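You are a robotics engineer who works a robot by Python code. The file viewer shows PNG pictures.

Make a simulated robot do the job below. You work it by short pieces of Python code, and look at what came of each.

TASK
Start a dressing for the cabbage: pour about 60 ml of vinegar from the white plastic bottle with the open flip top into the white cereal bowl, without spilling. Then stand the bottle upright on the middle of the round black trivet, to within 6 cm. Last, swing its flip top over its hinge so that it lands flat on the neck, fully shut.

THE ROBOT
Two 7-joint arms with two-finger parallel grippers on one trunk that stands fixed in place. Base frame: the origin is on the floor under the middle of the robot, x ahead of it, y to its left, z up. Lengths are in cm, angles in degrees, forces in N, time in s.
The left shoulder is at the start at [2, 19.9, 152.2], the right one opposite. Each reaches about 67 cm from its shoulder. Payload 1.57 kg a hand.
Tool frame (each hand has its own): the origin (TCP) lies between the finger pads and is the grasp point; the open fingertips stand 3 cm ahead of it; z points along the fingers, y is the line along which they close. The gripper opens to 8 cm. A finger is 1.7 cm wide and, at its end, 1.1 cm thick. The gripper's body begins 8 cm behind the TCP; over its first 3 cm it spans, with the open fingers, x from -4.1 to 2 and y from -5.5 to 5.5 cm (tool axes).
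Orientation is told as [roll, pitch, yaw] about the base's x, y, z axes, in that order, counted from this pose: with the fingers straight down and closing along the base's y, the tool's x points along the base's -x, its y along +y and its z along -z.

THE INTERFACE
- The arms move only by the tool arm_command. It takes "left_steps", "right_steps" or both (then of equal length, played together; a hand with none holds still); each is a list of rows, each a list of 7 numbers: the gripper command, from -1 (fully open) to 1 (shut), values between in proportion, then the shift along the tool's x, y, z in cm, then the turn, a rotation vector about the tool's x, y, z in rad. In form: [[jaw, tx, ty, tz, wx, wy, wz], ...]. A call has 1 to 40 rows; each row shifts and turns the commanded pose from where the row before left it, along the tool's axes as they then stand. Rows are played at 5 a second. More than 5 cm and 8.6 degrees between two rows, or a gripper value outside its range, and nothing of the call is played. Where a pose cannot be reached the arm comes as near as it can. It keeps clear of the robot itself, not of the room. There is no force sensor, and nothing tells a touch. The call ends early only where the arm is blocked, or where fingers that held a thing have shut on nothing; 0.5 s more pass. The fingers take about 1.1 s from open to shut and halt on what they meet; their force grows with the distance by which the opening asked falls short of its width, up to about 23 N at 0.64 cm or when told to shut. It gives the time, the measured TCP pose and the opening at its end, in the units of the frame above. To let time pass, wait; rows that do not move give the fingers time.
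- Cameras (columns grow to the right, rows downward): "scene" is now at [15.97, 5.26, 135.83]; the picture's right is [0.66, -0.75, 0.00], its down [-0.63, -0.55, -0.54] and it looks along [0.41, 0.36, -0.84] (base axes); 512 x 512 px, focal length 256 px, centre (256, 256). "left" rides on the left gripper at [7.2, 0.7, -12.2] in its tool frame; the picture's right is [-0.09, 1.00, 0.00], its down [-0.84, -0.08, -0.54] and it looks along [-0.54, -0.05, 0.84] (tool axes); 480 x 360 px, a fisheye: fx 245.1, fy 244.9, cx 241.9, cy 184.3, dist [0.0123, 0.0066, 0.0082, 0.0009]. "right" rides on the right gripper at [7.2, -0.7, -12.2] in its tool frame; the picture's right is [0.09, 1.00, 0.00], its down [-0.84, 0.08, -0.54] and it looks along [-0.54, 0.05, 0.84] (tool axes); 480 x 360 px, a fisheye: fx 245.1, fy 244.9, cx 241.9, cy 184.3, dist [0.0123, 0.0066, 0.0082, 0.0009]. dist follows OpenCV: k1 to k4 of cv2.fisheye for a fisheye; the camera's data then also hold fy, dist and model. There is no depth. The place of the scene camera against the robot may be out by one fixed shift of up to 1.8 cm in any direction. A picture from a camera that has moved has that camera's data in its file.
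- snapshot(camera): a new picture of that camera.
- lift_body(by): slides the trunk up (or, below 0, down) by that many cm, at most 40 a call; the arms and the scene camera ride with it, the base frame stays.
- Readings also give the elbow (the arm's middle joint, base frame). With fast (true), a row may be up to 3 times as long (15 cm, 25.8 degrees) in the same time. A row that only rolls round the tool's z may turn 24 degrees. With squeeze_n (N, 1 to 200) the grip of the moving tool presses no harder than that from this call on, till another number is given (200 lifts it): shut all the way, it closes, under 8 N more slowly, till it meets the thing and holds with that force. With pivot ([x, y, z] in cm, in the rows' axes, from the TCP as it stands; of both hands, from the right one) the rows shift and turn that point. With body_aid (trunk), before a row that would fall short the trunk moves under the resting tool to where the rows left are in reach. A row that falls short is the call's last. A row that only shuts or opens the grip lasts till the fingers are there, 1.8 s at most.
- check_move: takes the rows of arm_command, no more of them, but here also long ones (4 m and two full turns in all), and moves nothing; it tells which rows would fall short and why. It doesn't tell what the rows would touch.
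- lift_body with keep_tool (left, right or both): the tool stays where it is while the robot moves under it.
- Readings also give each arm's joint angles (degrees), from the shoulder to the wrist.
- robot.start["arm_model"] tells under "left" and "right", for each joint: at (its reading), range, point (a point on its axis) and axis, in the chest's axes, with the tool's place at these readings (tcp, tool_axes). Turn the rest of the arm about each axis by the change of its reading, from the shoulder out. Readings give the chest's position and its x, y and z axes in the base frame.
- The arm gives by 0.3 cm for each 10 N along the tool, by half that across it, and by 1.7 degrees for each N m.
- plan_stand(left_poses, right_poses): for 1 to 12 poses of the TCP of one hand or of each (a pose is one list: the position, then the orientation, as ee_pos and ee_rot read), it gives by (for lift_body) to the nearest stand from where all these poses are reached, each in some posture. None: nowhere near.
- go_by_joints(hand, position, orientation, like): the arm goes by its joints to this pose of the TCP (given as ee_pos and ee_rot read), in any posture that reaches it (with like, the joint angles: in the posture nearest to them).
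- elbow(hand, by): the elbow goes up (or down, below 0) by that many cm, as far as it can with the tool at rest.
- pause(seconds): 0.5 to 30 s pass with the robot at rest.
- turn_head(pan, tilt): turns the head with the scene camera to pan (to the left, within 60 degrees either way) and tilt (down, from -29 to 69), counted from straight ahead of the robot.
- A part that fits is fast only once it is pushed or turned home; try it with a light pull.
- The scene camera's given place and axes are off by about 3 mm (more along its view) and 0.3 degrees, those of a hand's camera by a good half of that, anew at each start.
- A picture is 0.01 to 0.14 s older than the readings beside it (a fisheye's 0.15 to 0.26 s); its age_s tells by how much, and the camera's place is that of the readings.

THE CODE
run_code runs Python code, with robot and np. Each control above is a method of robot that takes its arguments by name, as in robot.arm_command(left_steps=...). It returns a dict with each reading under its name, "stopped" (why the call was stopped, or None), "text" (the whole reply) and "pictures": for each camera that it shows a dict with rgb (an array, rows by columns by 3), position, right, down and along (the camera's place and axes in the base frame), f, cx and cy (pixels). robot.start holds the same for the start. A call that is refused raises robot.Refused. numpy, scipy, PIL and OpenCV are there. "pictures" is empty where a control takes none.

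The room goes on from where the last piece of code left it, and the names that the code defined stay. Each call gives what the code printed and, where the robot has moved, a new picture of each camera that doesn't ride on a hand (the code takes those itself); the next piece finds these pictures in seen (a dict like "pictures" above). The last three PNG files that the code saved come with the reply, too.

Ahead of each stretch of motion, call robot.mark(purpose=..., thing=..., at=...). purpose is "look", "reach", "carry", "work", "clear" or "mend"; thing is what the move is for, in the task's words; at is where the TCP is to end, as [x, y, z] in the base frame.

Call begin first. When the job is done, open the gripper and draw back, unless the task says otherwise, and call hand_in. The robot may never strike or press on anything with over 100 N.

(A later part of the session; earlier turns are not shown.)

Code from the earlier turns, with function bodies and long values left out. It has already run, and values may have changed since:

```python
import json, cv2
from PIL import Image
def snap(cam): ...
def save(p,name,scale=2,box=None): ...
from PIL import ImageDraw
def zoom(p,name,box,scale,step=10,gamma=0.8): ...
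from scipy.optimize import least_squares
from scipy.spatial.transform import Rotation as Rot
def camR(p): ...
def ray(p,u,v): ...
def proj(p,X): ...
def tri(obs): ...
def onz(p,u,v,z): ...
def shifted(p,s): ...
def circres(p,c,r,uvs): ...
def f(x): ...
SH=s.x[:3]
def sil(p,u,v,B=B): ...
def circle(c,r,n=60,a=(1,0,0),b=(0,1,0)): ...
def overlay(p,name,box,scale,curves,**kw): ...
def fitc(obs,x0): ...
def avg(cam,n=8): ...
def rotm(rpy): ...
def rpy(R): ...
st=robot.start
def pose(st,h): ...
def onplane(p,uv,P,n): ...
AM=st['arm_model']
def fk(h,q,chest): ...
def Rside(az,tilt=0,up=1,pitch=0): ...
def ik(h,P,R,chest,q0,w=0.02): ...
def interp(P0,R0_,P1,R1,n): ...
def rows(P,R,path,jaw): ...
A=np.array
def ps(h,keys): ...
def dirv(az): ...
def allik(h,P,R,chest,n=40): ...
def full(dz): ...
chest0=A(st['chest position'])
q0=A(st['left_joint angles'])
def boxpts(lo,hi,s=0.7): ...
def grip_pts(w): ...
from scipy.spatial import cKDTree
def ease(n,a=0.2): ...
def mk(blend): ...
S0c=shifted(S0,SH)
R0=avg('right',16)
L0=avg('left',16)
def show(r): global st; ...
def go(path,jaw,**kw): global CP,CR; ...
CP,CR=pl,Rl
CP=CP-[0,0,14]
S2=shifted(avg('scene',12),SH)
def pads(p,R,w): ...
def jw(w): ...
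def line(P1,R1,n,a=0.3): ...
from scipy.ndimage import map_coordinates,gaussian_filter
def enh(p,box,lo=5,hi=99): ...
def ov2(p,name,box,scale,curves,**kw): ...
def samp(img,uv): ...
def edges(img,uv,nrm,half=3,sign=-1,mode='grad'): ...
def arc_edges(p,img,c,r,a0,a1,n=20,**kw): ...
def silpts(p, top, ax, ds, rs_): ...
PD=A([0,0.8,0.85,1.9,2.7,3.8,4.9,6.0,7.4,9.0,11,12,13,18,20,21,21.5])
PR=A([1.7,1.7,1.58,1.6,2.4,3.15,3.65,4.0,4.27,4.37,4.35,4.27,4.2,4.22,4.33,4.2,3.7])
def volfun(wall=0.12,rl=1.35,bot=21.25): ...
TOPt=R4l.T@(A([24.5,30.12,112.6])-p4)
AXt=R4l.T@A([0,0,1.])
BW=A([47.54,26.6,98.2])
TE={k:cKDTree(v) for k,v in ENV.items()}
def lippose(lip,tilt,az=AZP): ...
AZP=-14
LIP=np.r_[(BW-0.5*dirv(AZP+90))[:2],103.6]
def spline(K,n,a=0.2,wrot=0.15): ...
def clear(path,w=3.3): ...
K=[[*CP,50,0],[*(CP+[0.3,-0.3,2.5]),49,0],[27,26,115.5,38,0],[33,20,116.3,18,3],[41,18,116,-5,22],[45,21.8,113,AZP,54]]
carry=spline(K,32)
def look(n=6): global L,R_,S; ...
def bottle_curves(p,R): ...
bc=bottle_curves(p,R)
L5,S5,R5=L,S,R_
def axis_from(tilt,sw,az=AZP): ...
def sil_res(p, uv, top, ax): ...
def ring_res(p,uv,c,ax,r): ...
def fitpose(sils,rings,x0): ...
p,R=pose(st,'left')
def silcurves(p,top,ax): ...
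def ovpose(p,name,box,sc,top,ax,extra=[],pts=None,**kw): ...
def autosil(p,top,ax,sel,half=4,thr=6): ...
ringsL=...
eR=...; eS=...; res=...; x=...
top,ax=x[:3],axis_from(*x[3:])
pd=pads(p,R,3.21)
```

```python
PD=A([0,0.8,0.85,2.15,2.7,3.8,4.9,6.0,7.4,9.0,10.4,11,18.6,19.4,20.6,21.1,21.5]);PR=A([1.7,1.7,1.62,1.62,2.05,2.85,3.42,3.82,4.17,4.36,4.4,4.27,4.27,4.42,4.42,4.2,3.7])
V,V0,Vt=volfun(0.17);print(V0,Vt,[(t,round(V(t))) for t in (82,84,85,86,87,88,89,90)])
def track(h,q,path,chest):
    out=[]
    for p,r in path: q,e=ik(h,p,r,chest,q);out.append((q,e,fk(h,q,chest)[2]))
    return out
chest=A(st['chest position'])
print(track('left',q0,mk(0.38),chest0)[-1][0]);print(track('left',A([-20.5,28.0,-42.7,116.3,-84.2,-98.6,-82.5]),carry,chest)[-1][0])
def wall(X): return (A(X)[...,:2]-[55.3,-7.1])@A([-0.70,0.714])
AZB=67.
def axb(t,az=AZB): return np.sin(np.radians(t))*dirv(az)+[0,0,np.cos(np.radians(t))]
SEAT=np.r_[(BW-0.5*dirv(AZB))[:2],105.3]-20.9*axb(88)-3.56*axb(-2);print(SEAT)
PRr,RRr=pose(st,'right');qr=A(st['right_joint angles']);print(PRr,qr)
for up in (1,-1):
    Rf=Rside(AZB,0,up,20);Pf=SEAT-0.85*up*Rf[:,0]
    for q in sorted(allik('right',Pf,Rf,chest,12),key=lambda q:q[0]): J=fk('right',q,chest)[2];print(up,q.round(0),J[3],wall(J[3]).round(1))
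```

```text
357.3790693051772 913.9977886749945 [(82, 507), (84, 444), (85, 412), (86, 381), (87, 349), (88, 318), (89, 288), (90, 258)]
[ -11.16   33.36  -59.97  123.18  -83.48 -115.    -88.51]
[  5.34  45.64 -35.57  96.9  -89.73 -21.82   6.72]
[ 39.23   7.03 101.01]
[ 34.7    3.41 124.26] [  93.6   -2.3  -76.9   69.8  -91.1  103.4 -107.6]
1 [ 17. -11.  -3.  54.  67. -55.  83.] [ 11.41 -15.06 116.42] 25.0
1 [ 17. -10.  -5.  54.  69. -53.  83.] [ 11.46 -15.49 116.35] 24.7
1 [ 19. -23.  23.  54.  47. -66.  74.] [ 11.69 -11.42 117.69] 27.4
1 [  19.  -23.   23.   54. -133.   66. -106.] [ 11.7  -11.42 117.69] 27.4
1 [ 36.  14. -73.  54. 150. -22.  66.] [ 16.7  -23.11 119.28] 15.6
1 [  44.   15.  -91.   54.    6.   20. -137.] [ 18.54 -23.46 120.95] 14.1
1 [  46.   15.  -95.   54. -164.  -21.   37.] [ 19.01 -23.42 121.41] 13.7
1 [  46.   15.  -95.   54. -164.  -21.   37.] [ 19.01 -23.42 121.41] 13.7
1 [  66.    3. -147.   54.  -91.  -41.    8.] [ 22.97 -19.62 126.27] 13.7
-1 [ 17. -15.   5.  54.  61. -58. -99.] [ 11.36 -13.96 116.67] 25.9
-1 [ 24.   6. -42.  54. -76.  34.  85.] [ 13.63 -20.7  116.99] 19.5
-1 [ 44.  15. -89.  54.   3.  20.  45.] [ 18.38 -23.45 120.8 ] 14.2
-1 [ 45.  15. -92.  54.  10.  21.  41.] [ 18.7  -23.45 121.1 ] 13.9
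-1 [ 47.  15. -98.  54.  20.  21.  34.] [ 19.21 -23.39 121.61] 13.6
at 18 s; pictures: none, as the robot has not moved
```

```python
p5,R5l=pose(st,'left');TOPt=R5l.T@(top-p5);AXt=R5l.T@ax
dl=p5-CP;dR=R5l@CR.T     # measured = commanded + offset
print('bottle az',np.degrees(np.arctan2(ax[1],ax[0])),'tilt',np.degrees(np.arccos(ax[2])))
AZB=float(np.degrees(np.arctan2(ax[1],ax[0])));T5=float(np.degrees(np.arccos(ax[2])))
def axb(t): return np.sin(np.radians(t))*dirv(AZB)+[0,0,np.cos(np.radians(t))]
def bottle_pts(top,ax):
    a=np.cross(ax,[1,0,.3]);a/=np.linalg.norm(a);b=np.cross(ax,a)
    return np.vstack([circle(top-ax*d,np.interp(d,PD,PR),72,a,b) for d in np.r_[np.arange(0,20,.5),np.arange(20,21.51,.15)]]+[circle(top-21.5*ax,r,40,a,b) for r in (1,2,3)])
seat5=top-20.9*ax-3.56*axb(T5-90);print(seat5)
CP5,CR5,top5=CP.copy(),CR.copy(),top.copy()
def lpose(t,seat):
    Q=Rot.from_rotvec(dirv(AZB+90)*np.radians(t-T5)).as_matrix()
    return seat+Q@(CP5+dl-seat5)-dl,Q@CR5,seat+Q@(top5-seat5),Q@axb(T5)
Rf=Rside(AZB,0,1,20);Pf=SEAT-0.85*Rf[:,0]
def gap(top,ax,Pf,Rf,w=5):
    out=[]
    for s in (1,-1):
        z=np.arange(-8,3,.02);X=Pf+np.c_[.85+0*z,s*w/2+0*z,z]@Rf.T-top
        dd=-X@ax;rr=np.linalg.norm(X+np.outer(dd,ax),axis=1)
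        poly=np.c_[np.r_[PD,21.5,0],np.r_[PR,-5,-5]].astype(np.float32).reshape(-1,1,2)
        g=A([-cv2.pointPolygonTest(poly,(float(a),float(b)),True) for a,b in zip(dd,rr)]);out+=[g.min(),z[g.argmin()]]
    return np.round(out,2)
for t in (42,55,70,80,88,92): print(t,gap(*lpose(t,SEAT)[2:],Pf,Rf),lpose(t,SEAT)[2])
qf,e=ik('right',Pf,Rf,chest,A([26,8,-48,54,-70,32,-100.]));print(qf,e)
n=34;rp=[];lp=[]
for t in ease(n):
    pp,rr,J=fk('right',qr+(qf-qr)*t,chest);pp=pp+(1-t)*(PRr-fk('right',qr,chest)[0])
    print(pp,rr[:,2],J[3],wall(J[[3,5]])) if len(rp)%3==0 else None
    rp.append((pp,rr))
```

```text
bottle az 67.07633213191522 tilt 45.674654396157486
[41.26 10.6  96.36]
42 [-0.22 -1.   -0.22 -1.  ] [ 43.65  17.47 118.93]
55 [-0.05 -0.3  -0.05 -0.3 ] [ 45.1   20.91 115.92]
70 [ 0.01 -0.26  0.01 -0.26] [ 46.41  23.99 111.51]
80 [ 0.05 -0.26  0.05 -0.26] [ 47.01  25.41 108.15]
88 [0.03 0.32 0.03 0.32] [ 47.32  26.15 105.3 ]
92 [0.01 0.32 0.01 0.32] [ 47.42  26.38 103.84]
[ 26.3    8.1  -47.62  54.38 -69.03  31.77 -96.89] 3.1219888006271927e-06
[ 34.68   3.48 124.19] [-0.  0. -1.] [ 25.7  -16.36 140.04] [14.11 21.83]
[ 34.34   4.59 123.14] [-0.05  0.08 -1.  ] [ 25.8  -16.55 138.96] [13.91 21.02]
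[ 33.67   6.93 121.19] [-0.15  0.24 -0.96] [ 25.82 -16.97 136.58] [13.59 19.32]
[ 33.18   9.52 119.33] [-0.24  0.43 -0.87] [ 25.52 -17.49 133.63] [13.43 17.38]
[ 33.23  11.6  117.81] [-0.27  0.6  -0.75] [ 24.84 -18.02 130.74] [13.52 15.71]
[ 33.89  13.   116.3 ] [-0.26  0.75 -0.61] [ 23.79 -18.57 127.96] [13.87 14.35]
[ 35.06  13.59 114.46] [-0.19  0.85 -0.49] [ 22.4  -19.12 125.32] [14.45 13.37]
[ 36.54  13.25 111.99] [-0.07  0.92 -0.38] [ 20.67 -19.67 122.88] [15.26 12.79]
[ 37.98  11.92 108.7 ] [ 0.08  0.94 -0.32] [ 18.65 -20.24 120.68] [16.28 12.66]
[ 38.96   9.62 104.57] [ 0.23  0.92 -0.31] [ 16.39 -20.8  118.78] [17.46 12.97]
[ 39.16   7.54 101.36] [ 0.33  0.88 -0.33] [ 14.74 -21.18 117.67] [18.34 13.43]
[ 39.12   6.76 100.21] [ 0.37  0.87 -0.34] [ 14.17 -21.31 117.34] [18.65 13.63]
at 18 s; pictures: none, as the robot has not moved
```

```python
def edge(X): return (A(X)[...,:2]-[27.5,19.55])@A([0.692,0.722])   # >0 over the counter
n=36
KR=[[*PRr,60,120,90],[32.5,0.5,117,58,85,68],[32,-0.5,108,58,40,43],[34,0.5,102.2,62,8,26],[36.8,2.8,100.6,66,0,21],[*Pf,AZB,0,20]]
rp=spline(KR,n,wrot=0.1);rj=[jw(w) for w in np.interp(np.arange(n),[0,12],[8,5])]
P1,R1,top1,ax1=lpose(42,SEAT+[0,0,2.0])
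e_=ease(22,.35);lp=[]
for i in range(n):
    s_=e_[min(i,21)];s2=ease(8,.35)[min(i,7)]
    lp.append(lpose(T5+(40-T5)*s2,seat5+(SEAT+[0,0,2.0]-seat5)*s_))
tr=track('right',qr,rp,chest)
for i in list(range(0,n,3))+[n-1]:
    g=grip_pts(4*(1-rj[i]))@rp[i][1].T+rp[i][0];q,e,J=tr[i]
    print(rp[i][0],'bottle',round(cKDTree(bottle_pts(*lp[i][2:])).query(g)[0].min(),1),'wall',round(wall(g).min(),1),wall(J[3]).round(1),'zmin',g[:,2].min().round(1),q.round(0),round(e,2))
rwl=rows(CP,CR,[a[:2] for a in lp],1);rwr=rows(PRr,RRr,rp,rj);print(np.degrees(np.linalg.norm(A(rwr)[:,4:],axis=1)).max())
ex=[lpose(t,SEAT)[:2] for t in (45,70,93)]
print(robot.check_move(left_steps=rows(CP,CR,[a[:2] for a in lp]+ex,1),right_steps=rows(PRr,RRr,rp+[rp[-1]]*3,rj+[rj[-1]]*3))['text'])
```

```text
[ 34.67   3.37 124.19] bottle 13.5 wall 15.1 14.1 zmin 121.2 [  94.   -2.  -77.   70.  -91.  103. -107.] 0.0
[ 34.25   2.84 123.21] bottle 12.2 wall 14.9 12.4 zmin 119.9 [ 91.   3. -77.  79. -93. 100. -99.] 0.0
[ 33.41   1.77 121.  ] bottle 10.1 wall 14.8 9.7 zmin 117.3 [ 85.  12. -76.  95. -97.  94. -82.] 0.0
[ 32.64   0.72 118.02] bottle 8.2 wall 14.8 7.6 zmin 113.9 [  77.   22.  -76.  110. -107.   85.  -63.] 0.0
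[ 32.31   0.15 114.92] bottle 5.7 wall 14.4 6.9 zmin 110.5 [  67.   30.  -76.  118. -119.   76.  -48.] 0.0
[ 32.1   -0.29 111.69] bottle 3.0 wall 12.7 7.5 zmin 107.2 [  54.   37.  -74.  122. -132.   64.  -35.] 0.0
[ 32.    -0.5  108.49] bottle 0.5 wall 11.5 9.2 zmin 104.2 [  40.   41.  -71.  121. -143.   50.  -25.] 0.0
[ 32.48  -0.28 105.25] bottle 1.5 wall 10.5 11.4 zmin 101.7 [  28.   41.  -67.  111. -145.   31.  -18.] 0.0
[ 33.83   0.4  102.42] bottle 3.3 wall 9.2 10.9 zmin 99.8 [  33.   38.  -79.   95. -128.    6.  -18.] 0.0
[ 36.26   2.24 100.77] bottle 3.0 wall 7.7 9.9 zmin 98.9 [  51.   28. -106.   75. -128.  -18.    5.] 0.0
[ 38.14   4.73 100.31] bottle 2.2 wall 7.7 11.5 zmin 98.5 [  54.   19. -112.   62. -130.  -24.   14.] 0.0
[ 38.98   6.42 100.22] bottle 1.7 wall 8.2 12.7 zmin 98.4 [  54.   14. -114.   56. -131.  -26.   18.] 0.0
[ 39.12   6.76 100.21] bottle 1.5 wall 8.3 13.0 zmin 98.4 [  54.   13. -114.   54. -131.  -26.   19.] 0.0
6.671805851649011
every row is in reach
at 18 s; pictures: scene
```

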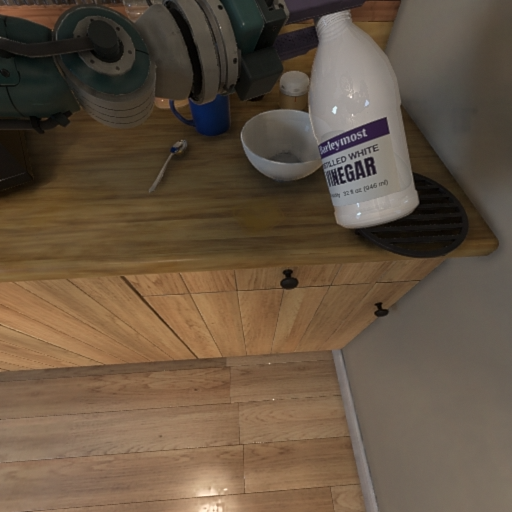

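```python
def ik_elbow(h,P,R,chest,q0,z):
    rg=np.array(AM[h]['range'])
    def f(q):
        p,r,J=fk(h,q,chest);return np.r_[p-P,30*Rot.from_matrix(r@R.T).as_rotvec(),0.1*(J[3,2]-z)]
    return least_squares(f,q0,bounds=(rg[:,0],rg[:,1])).x
n=38
KR=[[*PRr,60,120,90],[33,0.5,115,58,85,78],[32.5,0,106.5,58,40,58],[34.6,1.5,101.7,62,8,38],[37.2,3.8,100.4,66,0,26],[*Pf,AZB,0,20]]
rp=spline(KR,n,wrot=0.12);rj=[jw(w) for w in np.interp(np.arange(n),[0,12],[8,5])]
lp=[];tgt=SEAT+[0,0,1.6]
for i in range(n):
    sz=ease(20,.35)[min(i,19)];s2=ease(10,.35)[min(i,9)];sx=0 if i<20 else ease(n-20,.35)[i-20]
    lp.append(lpose(T5+(40-T5)*s2,seat5+(tgt-seat5)*[sx,sx,sz]+A([0,0,1.5])*sz*(1-sx)))
for ez in (140,134,130):
    qs=ik_elbow('right',PRr,RRr,chest,qr,ez);tr=track('right',qs,rp,chest);print(ez,qs.round(0),fk('right',qs,chest)[2][3],min(wall(J[3]) for q,e,J in tr),max(e for q,e,J in tr),tr[-1][0].round(0))
for i in list(range(0,n,3))+[n-1]:
    g=grip_pts(4*(1-rj[i]))@rp[i][1].T+rp[i][0];q,e,J=tr[i]
    print(rp[i][0],'bottle',round(cKDTree(bottle_pts(*lp[i][2:])).query(g)[0].min(),1),'wall',round(wall(g).min(),1),wall(J[3]).round(1),'zmin',g[:,2].min().round(1),q.round(0),round(e,2))
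rwl=rows(CP,CR,[a[:2] for a in lp],1);rwr=rows(PRr,RRr,rp,rj);print(np.degrees(np.linalg.norm(A(rwr)[:,4:],axis=1)).max())
ex=[lpose(t,SEAT)[:2] for t in (60,93)]
print(robot.check_move(left_steps=rows(CP,CR,[a[:2] for a in lp]+ex,1),right_steps=rows(PRr,RRr,rp+[rp[-1]]*2,rj+[rj[-1]]*2))['text'])
```

```text
140 [  93.   -3.  -76.   70.  -92.  104. -108.] [ 25.69 -16.23 140.  ] 8.209954255646053 0.0001067749220486303 [ 26.   8. -48.  54. -69.  32. -97.]
134 [  83.   -6.  -61.   70. -108.  115. -110.] [ 25.49 -14.92 136.61] 11.562139026140802 2.3154900600483785e-05 [ 22.   3. -32.  54. -86.  39. -94.]
130 [  83.   -6.  -61.   70. -108.  115. -110.] [ 25.49 -14.94 136.56] 11.562705953712275 2.315171564124687e-05 [ 22.   3. -32.  54. -86.  39. -94.]
[ 34.68   3.38 124.19] bottle 13.5 wall 15.1 15.2 zmin 121.2 [  83.   -6.  -61.   70. -108.  115. -109.] 0.0
[ 34.44   2.94 123.17] bottle 12.3 wall 15.0 14.5 zmin 120.1 [  81.   -4.  -61.   74. -109.  114. -104.] 0.0
[ 33.94   2.04 120.94] bottle 10.1 wall 14.8 13.2 zmin 117.7 [  75.    1.  -61.   83. -111.  113.  -94.] 0.0
[ 33.37   1.05 117.92] bottle 8.0 wall 14.9 12.0 zmin 114.4 [  67.    7.  -60.   94. -116.  109.  -81.] 0.0
[ 32.99   0.49 114.92] bottle 5.9 wall 15.3 11.6 zmin 111.2 [  59.   11.  -60.  101. -122.  104.  -69.] 0.0
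[ 32.75   0.23 111.92] bottle 3.5 wall 14.9 11.8 zmin 107.9 [  50.   16.  -59.  107. -129.   97.  -57.] 0.0
[ 32.56   0.06 108.97] bottle 3.3 wall 13.4 12.7 zmin 104.8 [  40.   20.  -56.  111. -137.   88.  -46.] 0.0
[ 32.51   0.01 106.22] bottle 4.6 wall 12.4 14.3 zmin 102.1 [  28.   23.  -52.  112. -143.   76.  -37.] 0.0
[ 33.31   0.56 103.55] bottle 5.5 wall 11.2 16.6 zmin 99.9 [  18.   23.  -46.  106. -142.   59.  -33.] 0.0
[ 34.77   1.63 101.54] bottle 5.5 wall 9.8 17.9 zmin 98.7 [  14.   21.  -43.   94. -129.   42.  -40.] 0.0
[ 37.08   3.66 100.42] bottle 3.4 wall 8.2 19.1 zmin 98.3 [  17.   14.  -39.   74. -100.   36.  -69.] 0.0
[ 38.49   5.63 100.24] bottle 1.9 wall 8.1 20.4 zmin 98.3 [ 20.   6. -34.  61. -89.  38. -87.] 0.0
[ 39.08   6.69 100.21] bottle 1.2 wall 8.3 20.8 zmin 98.4 [ 21.   3. -32.  55. -86.  39. -94.] 0.0
[ 39.12   6.76 100.21] bottle 1.2 wall 8.3 20.9 zmin 98.4 [ 22.   3. -32.  54. -86.  39. -94.] 0.0
6.5012651786901525
every row is in reach
at 18 s; pictures: scene
```

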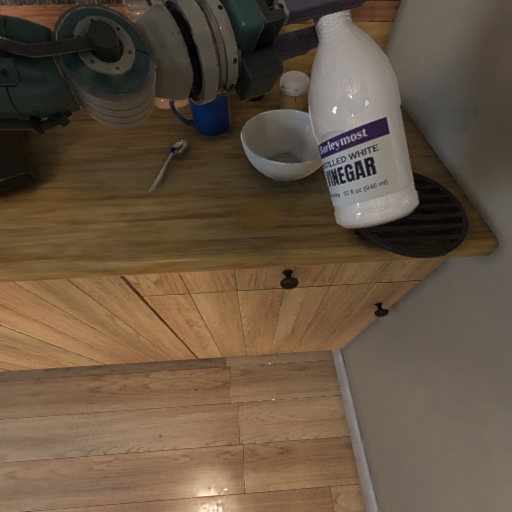

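```python
robot.mark(purpose='reach',thing="vinegar bottle's base, to support it with the right hand",at=[float(v) for v in Pf])
r=robot.elbow(hand='right',by=-3);show(r);print(r['right_joint angles'],r['right_elbow'],r['right_ee_pos'],r['right_ee_rot'])
tr=track('right',A(r['right_joint angles']),rp,chest);wm=min(wall(J[3]) for q,e,J in tr);print(wm)
PRr,RRr=pose(r,'right');rwr=rows(PRr,RRr,rp,rj)
c=robot.check_move(left_steps=rwl,right_steps=rwr)['text'];print(c)
if wm>10 and 'every row' in c:
    r=robot.arm_command(left_steps=rwl,right_steps=rwr);show(r);CP,CR=lp[-1][:2];CPr,CRr=rp[-1]
    print(r['right_joint angles'],r['right_elbow'],r['right_ee_pos'],r['right_grip_width'],Pf)
    look();p,R=pose(st,'left');top,ax=p+R@TOPt,R@AXt;pf,rf=pose(st,'right');pd=pads(p,R,3.21)+pads(pf,rf,5)
    ovpose(S,'s.png',(260,0,512,280),4,top,ax,pd,step=20);ovpose(R_,'r.png',(100,0,400,280),3.5,top,ax,pd,step=20);ovpose(L,'l.png',(185,100,305,220),8,top,ax,pd[:2])
```

```text
{'stopped': None, 'time_s': 18.8, 'left_ee_pos': [45.09, 21.85, 113.07], 'left_ee_rot': [90.0, 36.2, -104.0], 'left_grip_width': 3.21, 'left_joint angles': [1.9, 41.7, -28.4, 96.9, -94.1, -16.6, 6.8], 'left_elbow': [5.14, 34.75, 119.31], 'chest position': [-0.02, 0.04, 138.06]}
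[85.7, -4.9, -64.8, 69.9, -103.5, 112.1, -108.8] [25.54, -15.43, 137.59] [34.76, 3.31, 124.29] [0.1, 0.1, 0.0]
10.553764405303427
every row is in reach
{'stopped': None, 'time_s': 26.7, 'left_ee_pos': [42.33, 16.78, 120.44], 'left_ee_rot': [91.3, 41.7, -103.0], 'left_grip_width': 3.21, 'left_joint angles': [6.7, 50.0, -38.9, 121.6, -49.9, -34.1, -40.5], 'left_elbow': [5.95, 37.34, 121.94], 'chest position': [-0.02, 0.04, 138.1]}
[29.7, 10.5, -57.0, 53.5, -56.0, 27.8, -102.3] [14.97, -22.21, 118.29] [39.06, 6.68, 100.1] 5.02 [ 39.12   6.76 100.21]
at 27 s; pictures: scene, s.png, r.png, l.png
```

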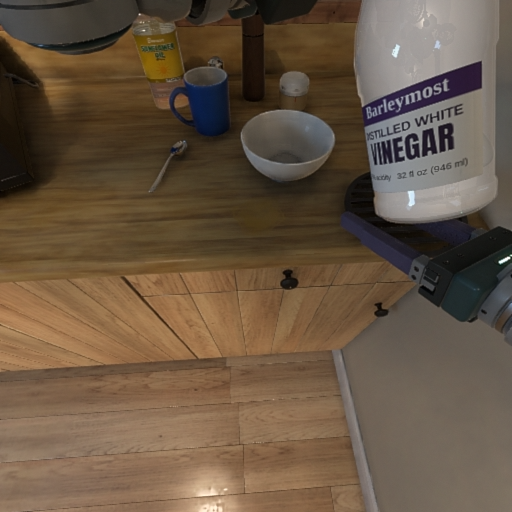

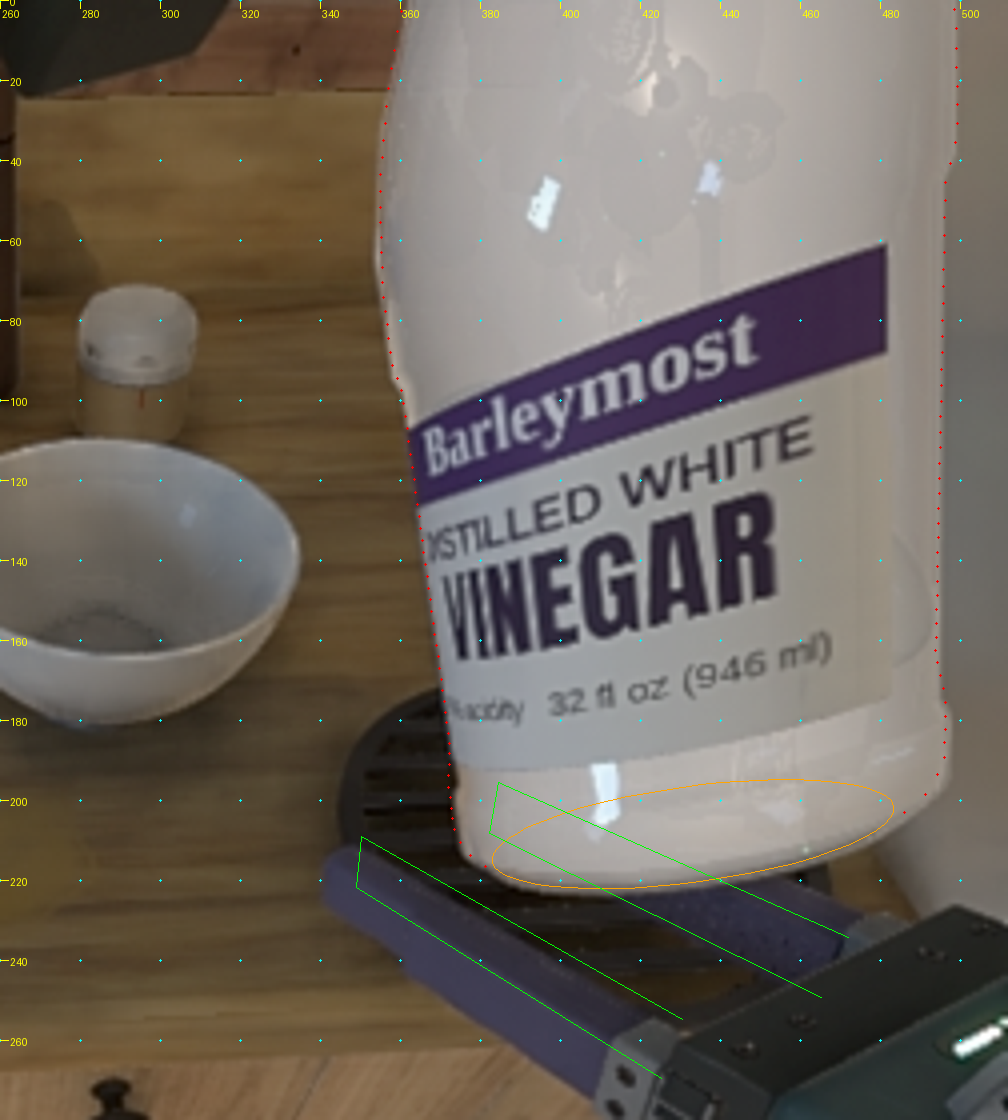

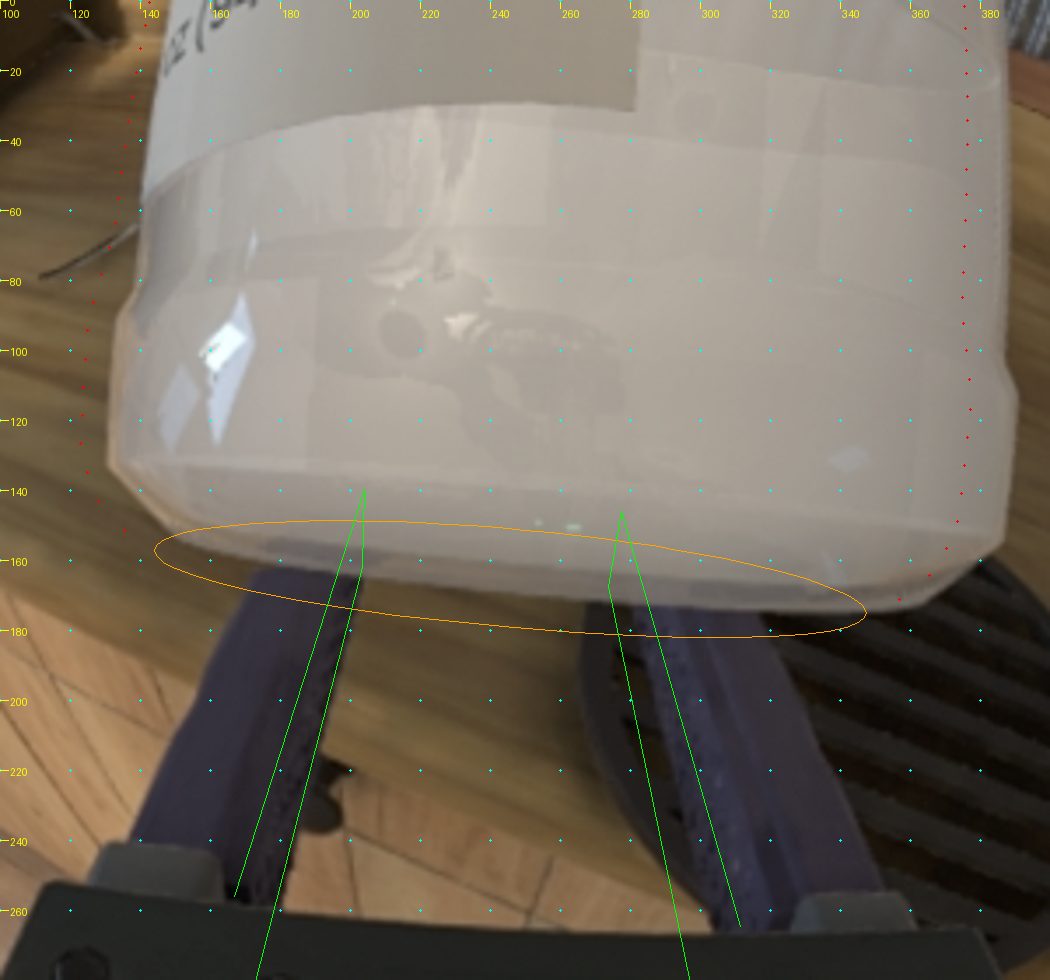

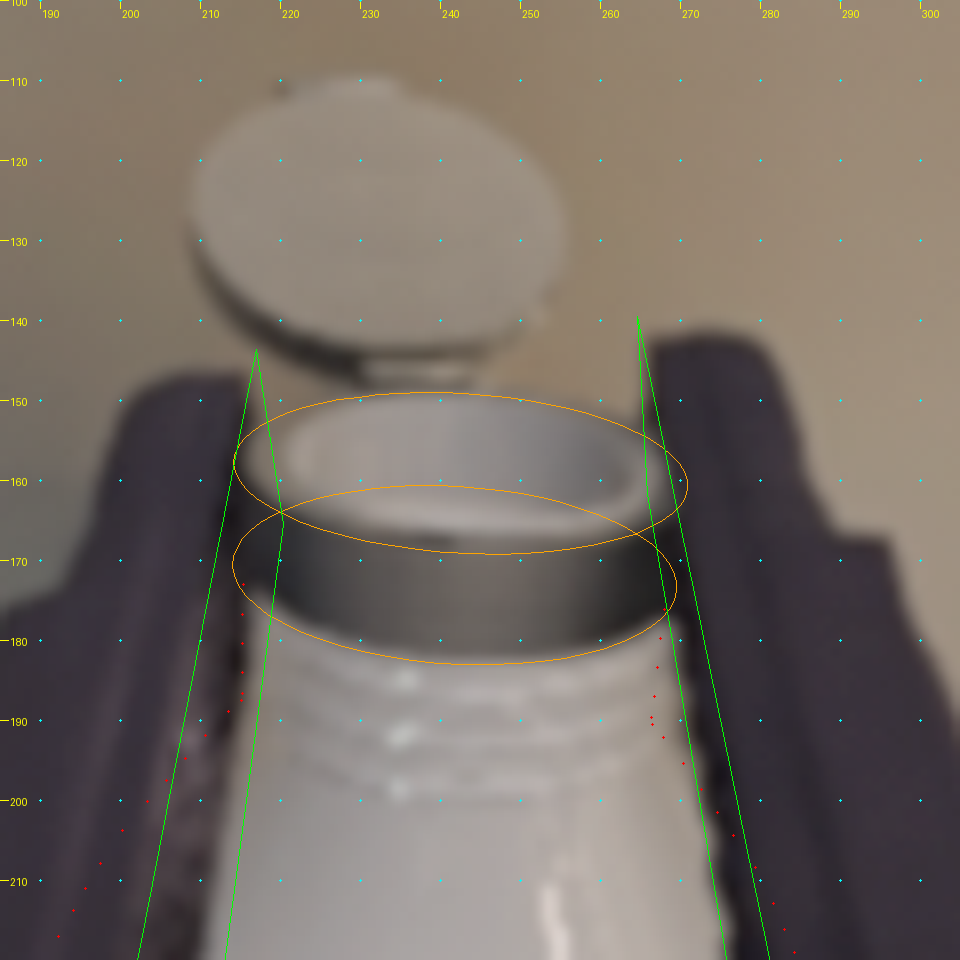

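```python
L6,S6,R6=L,S,R_
SE=SEAT+[0,0,-0.5]+0.1*dirv(AZB+90)
ts=40+41*ease(28,.3)
path=[lpose(t,SE+[0,0,np.interp(t,[40,43,46,52],[2.1,0.8,0.25,0])])[:2] for t in ts]
tp,ap=lpose(92,SE)[2:];g=grip_pts(3.3)@lpose(92,SE)[1].T+lpose(92,SE)[0];print(TE['bowl'].query(bottle_pts(tp,ap))[0].min(),TE['bowl'].query(g)[0].min())
robot.mark(purpose='work',thing='pour vinegar into the white cereal bowl',at=[float(v) for v in lpose(89,SE)[0]])
r=go(path,1);TC=81
def view():
    global p,R,top,ax,pd
    p,R=pose(st,'left');top,ax=p+R@TOPt,R@AXt;pf,rf=pose(st,'right');pd=pads(p,R,3.21)+pads(pf,rf,5)
    print('model tilt',np.degrees(np.arccos(ax[2])),top,pf)
    ovpose(S,'s.png',(220,50,480,260),4,top,ax,pd,step=20);ovpose(R_,'r.png',(100,0,400,280),3.5,top,ax,pd,step=20);ovpose(L,'l.png',(0,40,320,280),3.5,top,ax,[],step=20)
look();view()
```

```text
1.2141778690420568 2.327677787781889
{'stopped': None, 'time_s': 32.8, 'left_ee_pos': [45.77, 25.37, 107.34], 'left_ee_rot': [84.8, 1.1, -105.7], 'left_grip_width': 3.21, 'left_joint angles': [0.3, 16.3, 6.0, 78.0, -64.9, 24.9, -13.2], 'left_elbow': [4.69, 27.05, 115.42], 'chest position': [-0.02, 0.03, 138.1]}
err [-0.02  0.22  0.13] [0.11 0.02 0.01]
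model tilt 81.1651457795092 [ 46.85  25.72 107.36] [ 39.     6.7  100.22]
at 33 s; pictures: scene, s.png, r.png, l.png
```

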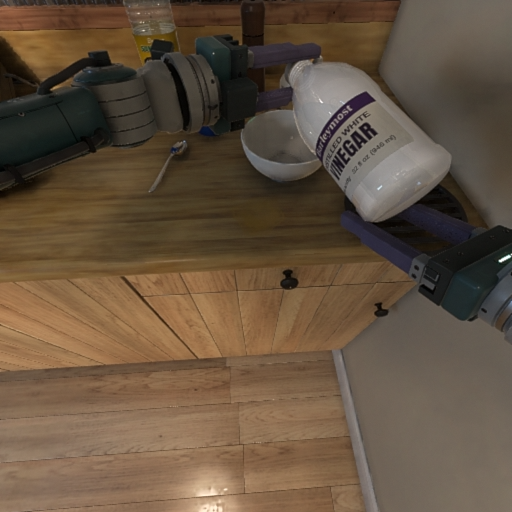

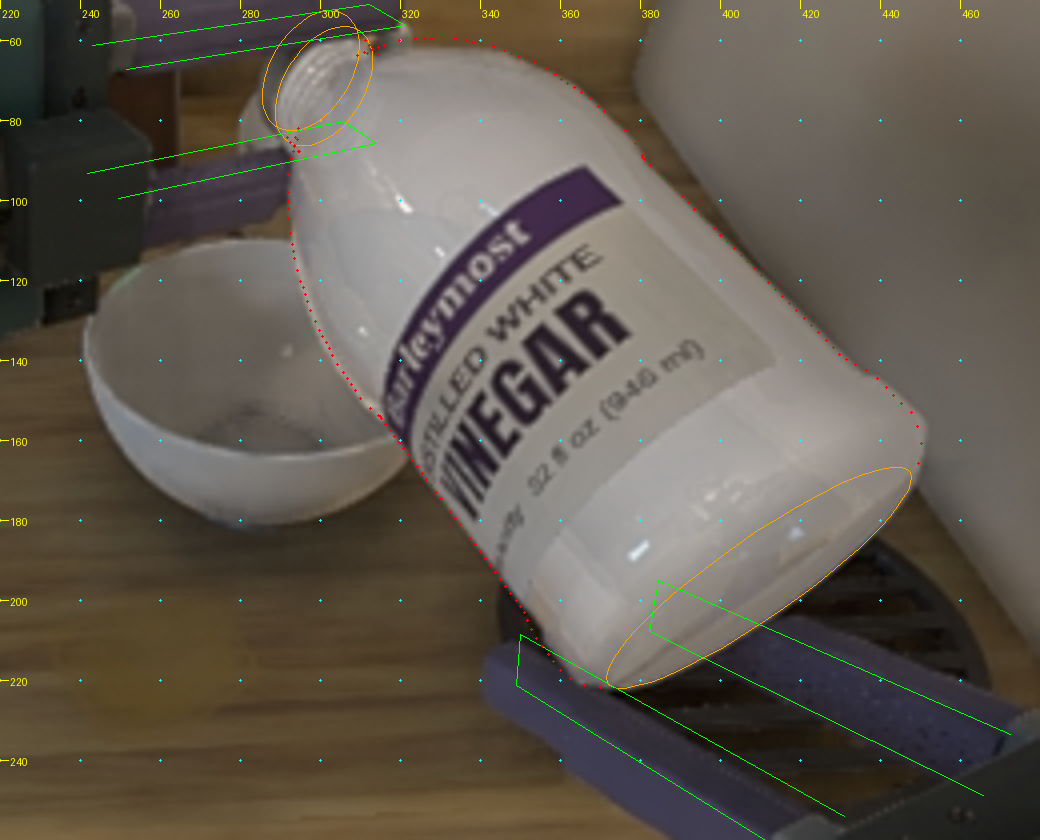

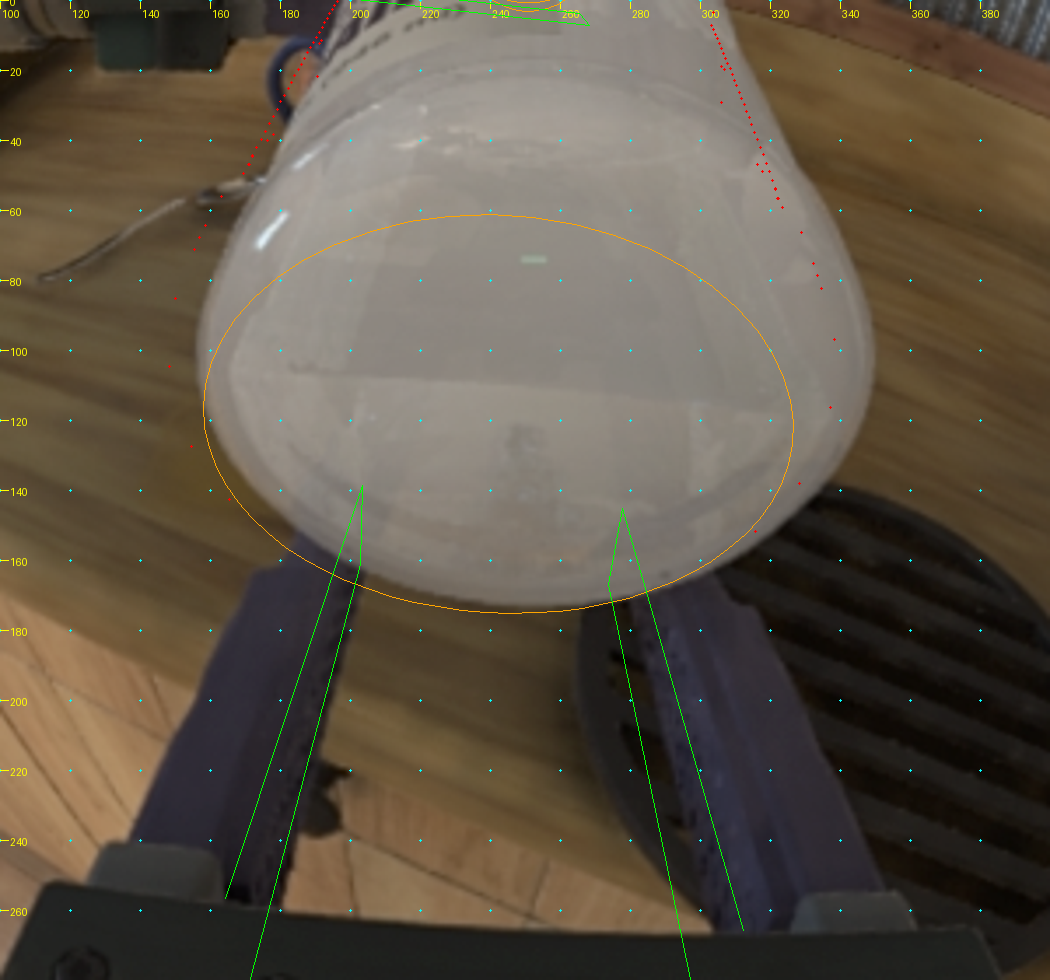

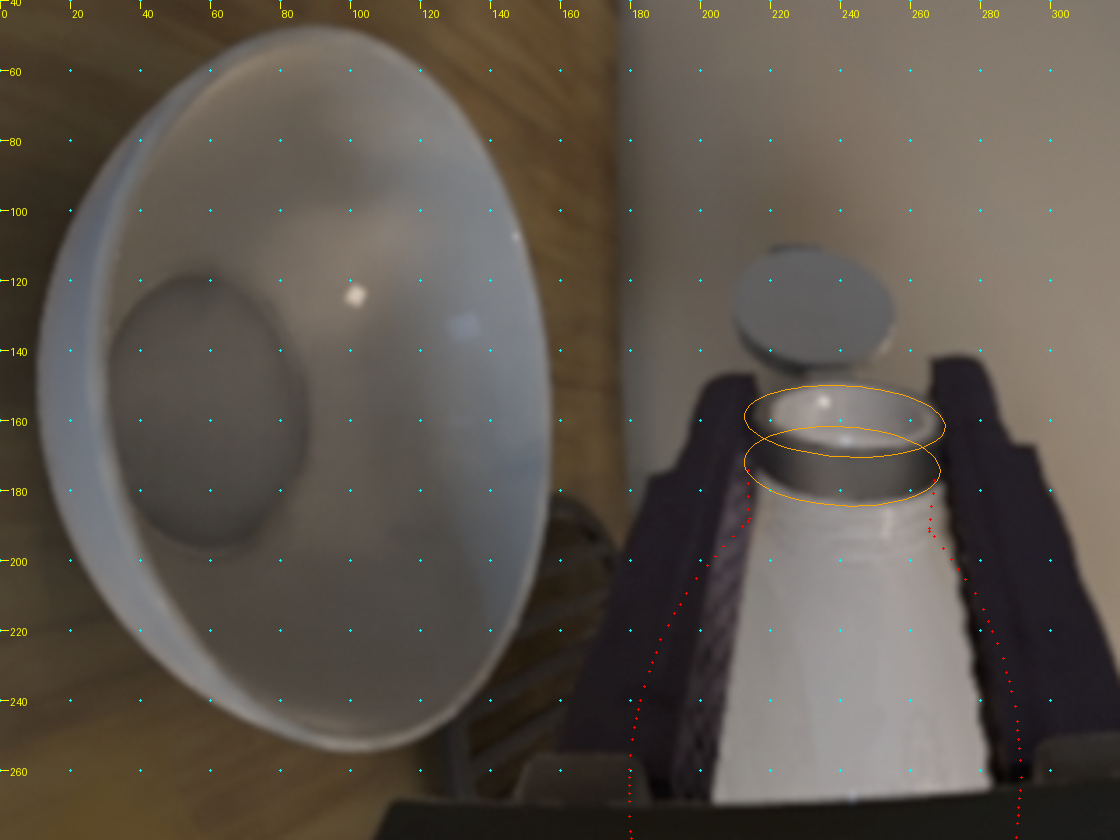

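```python
look(12);L7,S7,R7=L,S,R_
def fitcirc(obs,x0,fix=None):
    def f(x):
        r=[]
        for p,uvs in obs: r+=circres(p,x[:3] if fix is None else np.r_[fix,x[2]],x[3],uvs)
        return r
    s=least_squares(f,x0,loss='soft_l1',f_scale=.5);return s.x,np.median(np.abs(s.fun))
g=lambda p:p['f64'].mean(2)
rim=[(p,arc_edges(p,p['f64'][...,2],BW,7.38,a,b,sign=-1,half=5)[0]) for p,a,b in ((L7,-100,100),(S0c,-85,85),(S2,-85,85),(L0,-85,85),(R0,-20,85))]
print('rim',fitcirc(rim,[*BW,7.4]),fitcirc([rim[0],rim[3],rim[4]],[*BW,7.4]),fitcirc(rim[:3],[*BW,7.4]))
xr=fitcirc(rim,[*BW,7.4])[0]
fl=[(L7,[(56,118),(75,128),(87,155),(82,182),(62,196.5),(42,186),(38,128)]),(S0c,[(264,218),(269,211),(279,208),(289,211),(293,218)]),(S2,[(268,160),(275,155),(284,153.3),(294,156),(300,161)]),(L0,[(219,175),(233,186),(247,175)])]
print('floor',fitcirc(fl,[*BW[:2],92,3]),fitcirc(fl[:1],[*BW[:2],92,3],xr[:2]))
for uv in [(244,148),(250,161),(257,170),(265,176.5),(331,152),(324,164),(315,173),(305,178.5)]: print('S2',np.round(sil(S2,*uv,B=xr[:2]),2))
overlay(L7,'l.png',(0,40,180,270),5,[(circle(xr[:3],xr[3]),'red')]);zoom(S2,'s.png',(235,100,345,190),10)
```

```text
rim (array([47.86, 26.65, 98.06,  7.38]), np.float64(0.7417644720744017)) (array([47.84, 26.71, 98.11,  7.38]), np.float64(0.34883152120024424)) (array([47.8 , 26.63, 98.18,  7.22]), np.float64(0.9121370998122995))
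floor (array([48.12, 26.5 , 92.02,  3.3 ]), np.float64(1.2094460081804557)) (array([47.54, 21.17, 92.55,  3.2 ]), np.float64(0.561190281767091))
S2 [ 7.16 95.6 ]
S2 [ 6.21 92.93]
S2 [ 4.98 90.87]
S2 [ 3.48 89.29]
S2 [ 7.17 96.16]
S2 [ 6.59 93.68]
S2 [ 5.47 91.43]
S2 [ 3.94 89.72]
at 33 s; pictures: l.png, s.png
```

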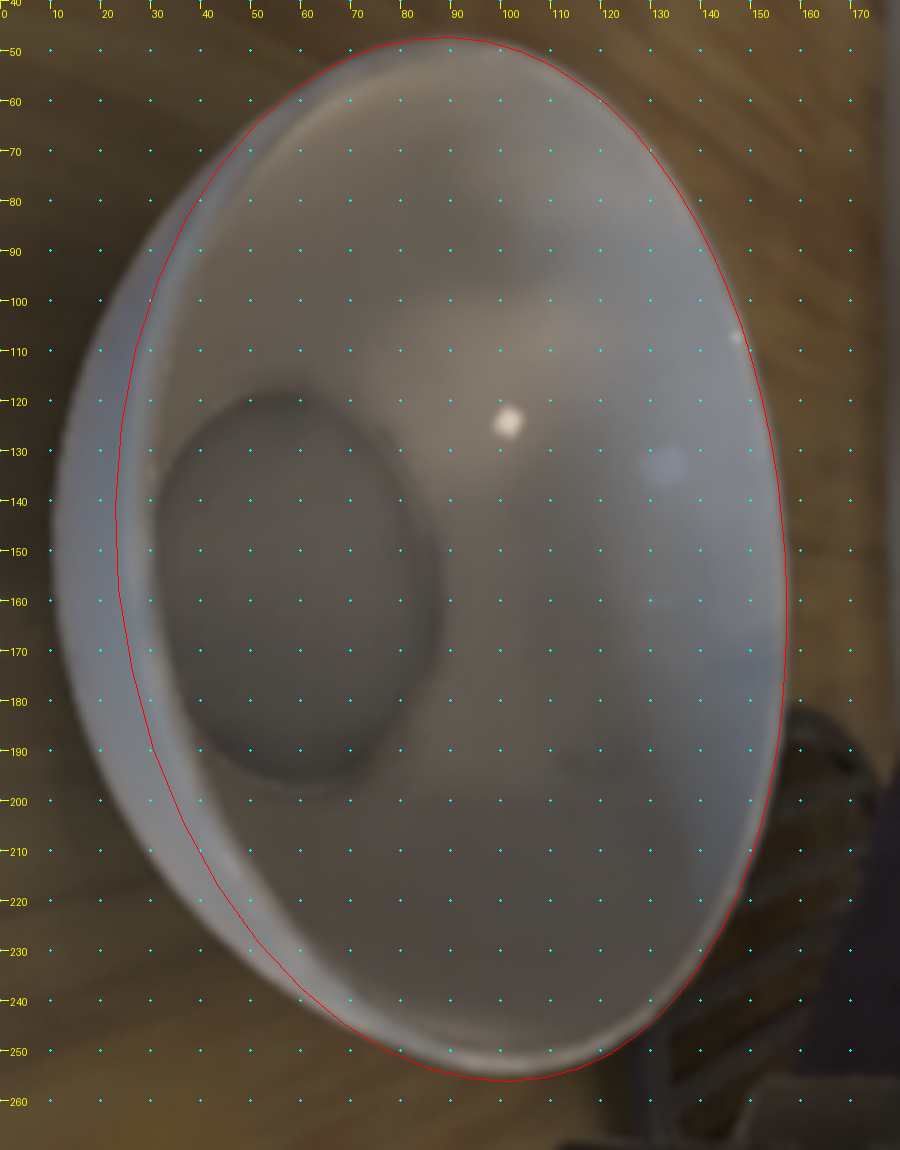

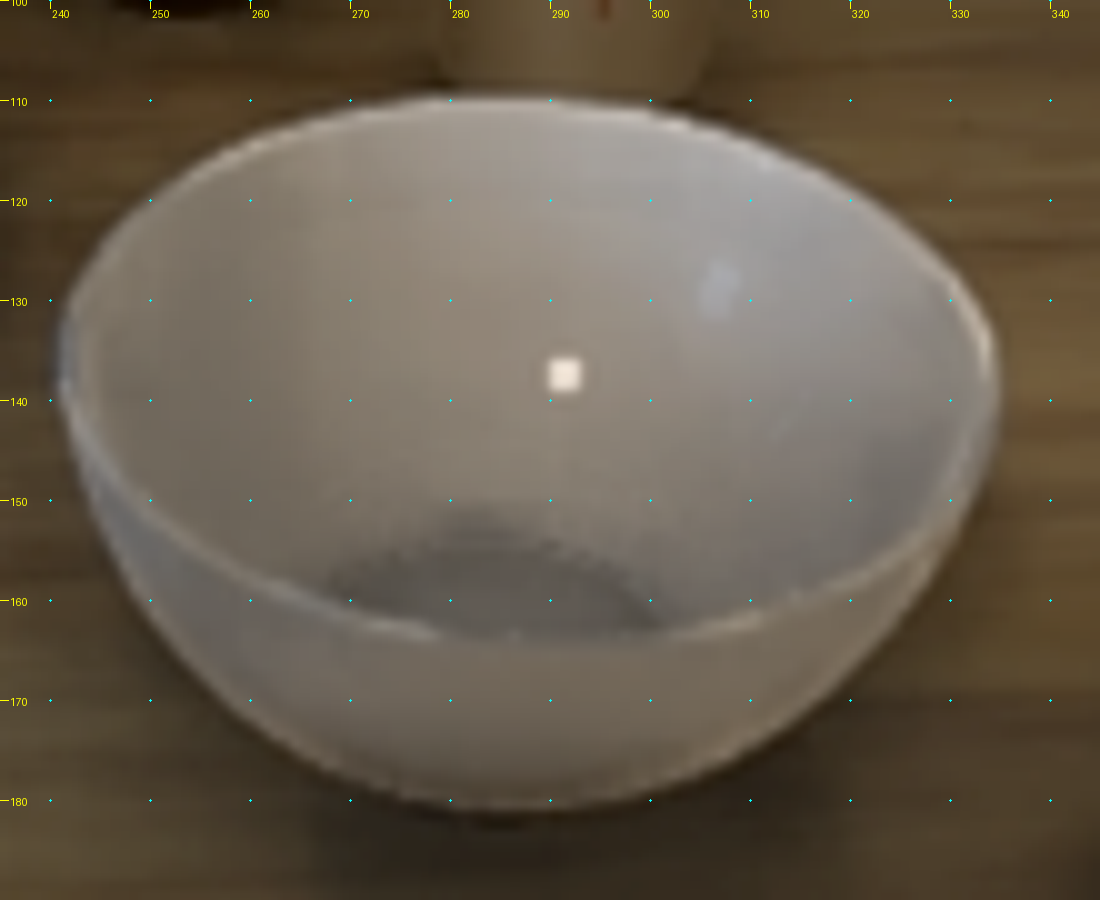

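```python
def liqline(p,v0,half=6):
    u=np.arange(200,300,4.);uv=np.c_[u,v0+0.09*(u-250)];e,v=edges(gaussian_filter(p['f64'].mean(2),(0.5,2)),uv,np.tile([0,1.],(len(u),1)),half=half,sign=1)
    return float(np.median(e[:,1]-0.09*(u-250))),float(np.median(v))
LOG=[]
def tilt_to(t,n):
    global TC
    r=go([lpose(TC+(t-TC)*s,SE)[:2] for s in ease(n,.3)],1);TC=t;return r
def rec(n=3):
    look(n);p,R=pose(st,'left');LOG.append(dict(t=st['time_s'],TC=TC,L=L,S=S,R=R_,st=st))
    top=p+R@TOPt;print('TC',TC,'top',top,'hand tilt',np.degrees(np.arccos((R@AXt)[2])).round(2),'line',liqline(R_,110+(TC-81)*2.2,12))
    zoom(L,'l.png',(0,60,300,260),4,step=20,gamma=.7);zoom(S,'s.png',(230,70,370,190),7,step=20);zoom(R_,'r.png',(140,30,360,190),4,step=20)
LOG.append(dict(t=st['time_s'],TC=TC,L=L7,S=S7,R=R7,st=st));print(liqline(R7,110))
tilt_to(85.5,8);rec(6)
```

```text
(110.59999999999998, 4.593983526100473)
{'stopped': None, 'time_s': 35.0, 'left_ee_pos': [46.1, 25.69, 105.76], 'left_ee_rot': [84.3, -3.2, -105.9], 'left_grip_width': 3.21, 'left_joint angles': [2.8, 15.4, 7.4, 71.3, -62.1, 28.8, -14.2], 'left_elbow': [5.59, 26.37, 115.35], 'chest position': [-0.02, 0.03, 138.1]}
err [0.13 0.1  0.09] [ 0.25 -0.08 -0.2 ]
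TC 85.5 top [ 47.18  26.04 105.72] hand tilt 85.49 line (117.19999999999997, 5.007024175855193)
at 36 s; pictures: scene, l.png, s.png, r.png
```

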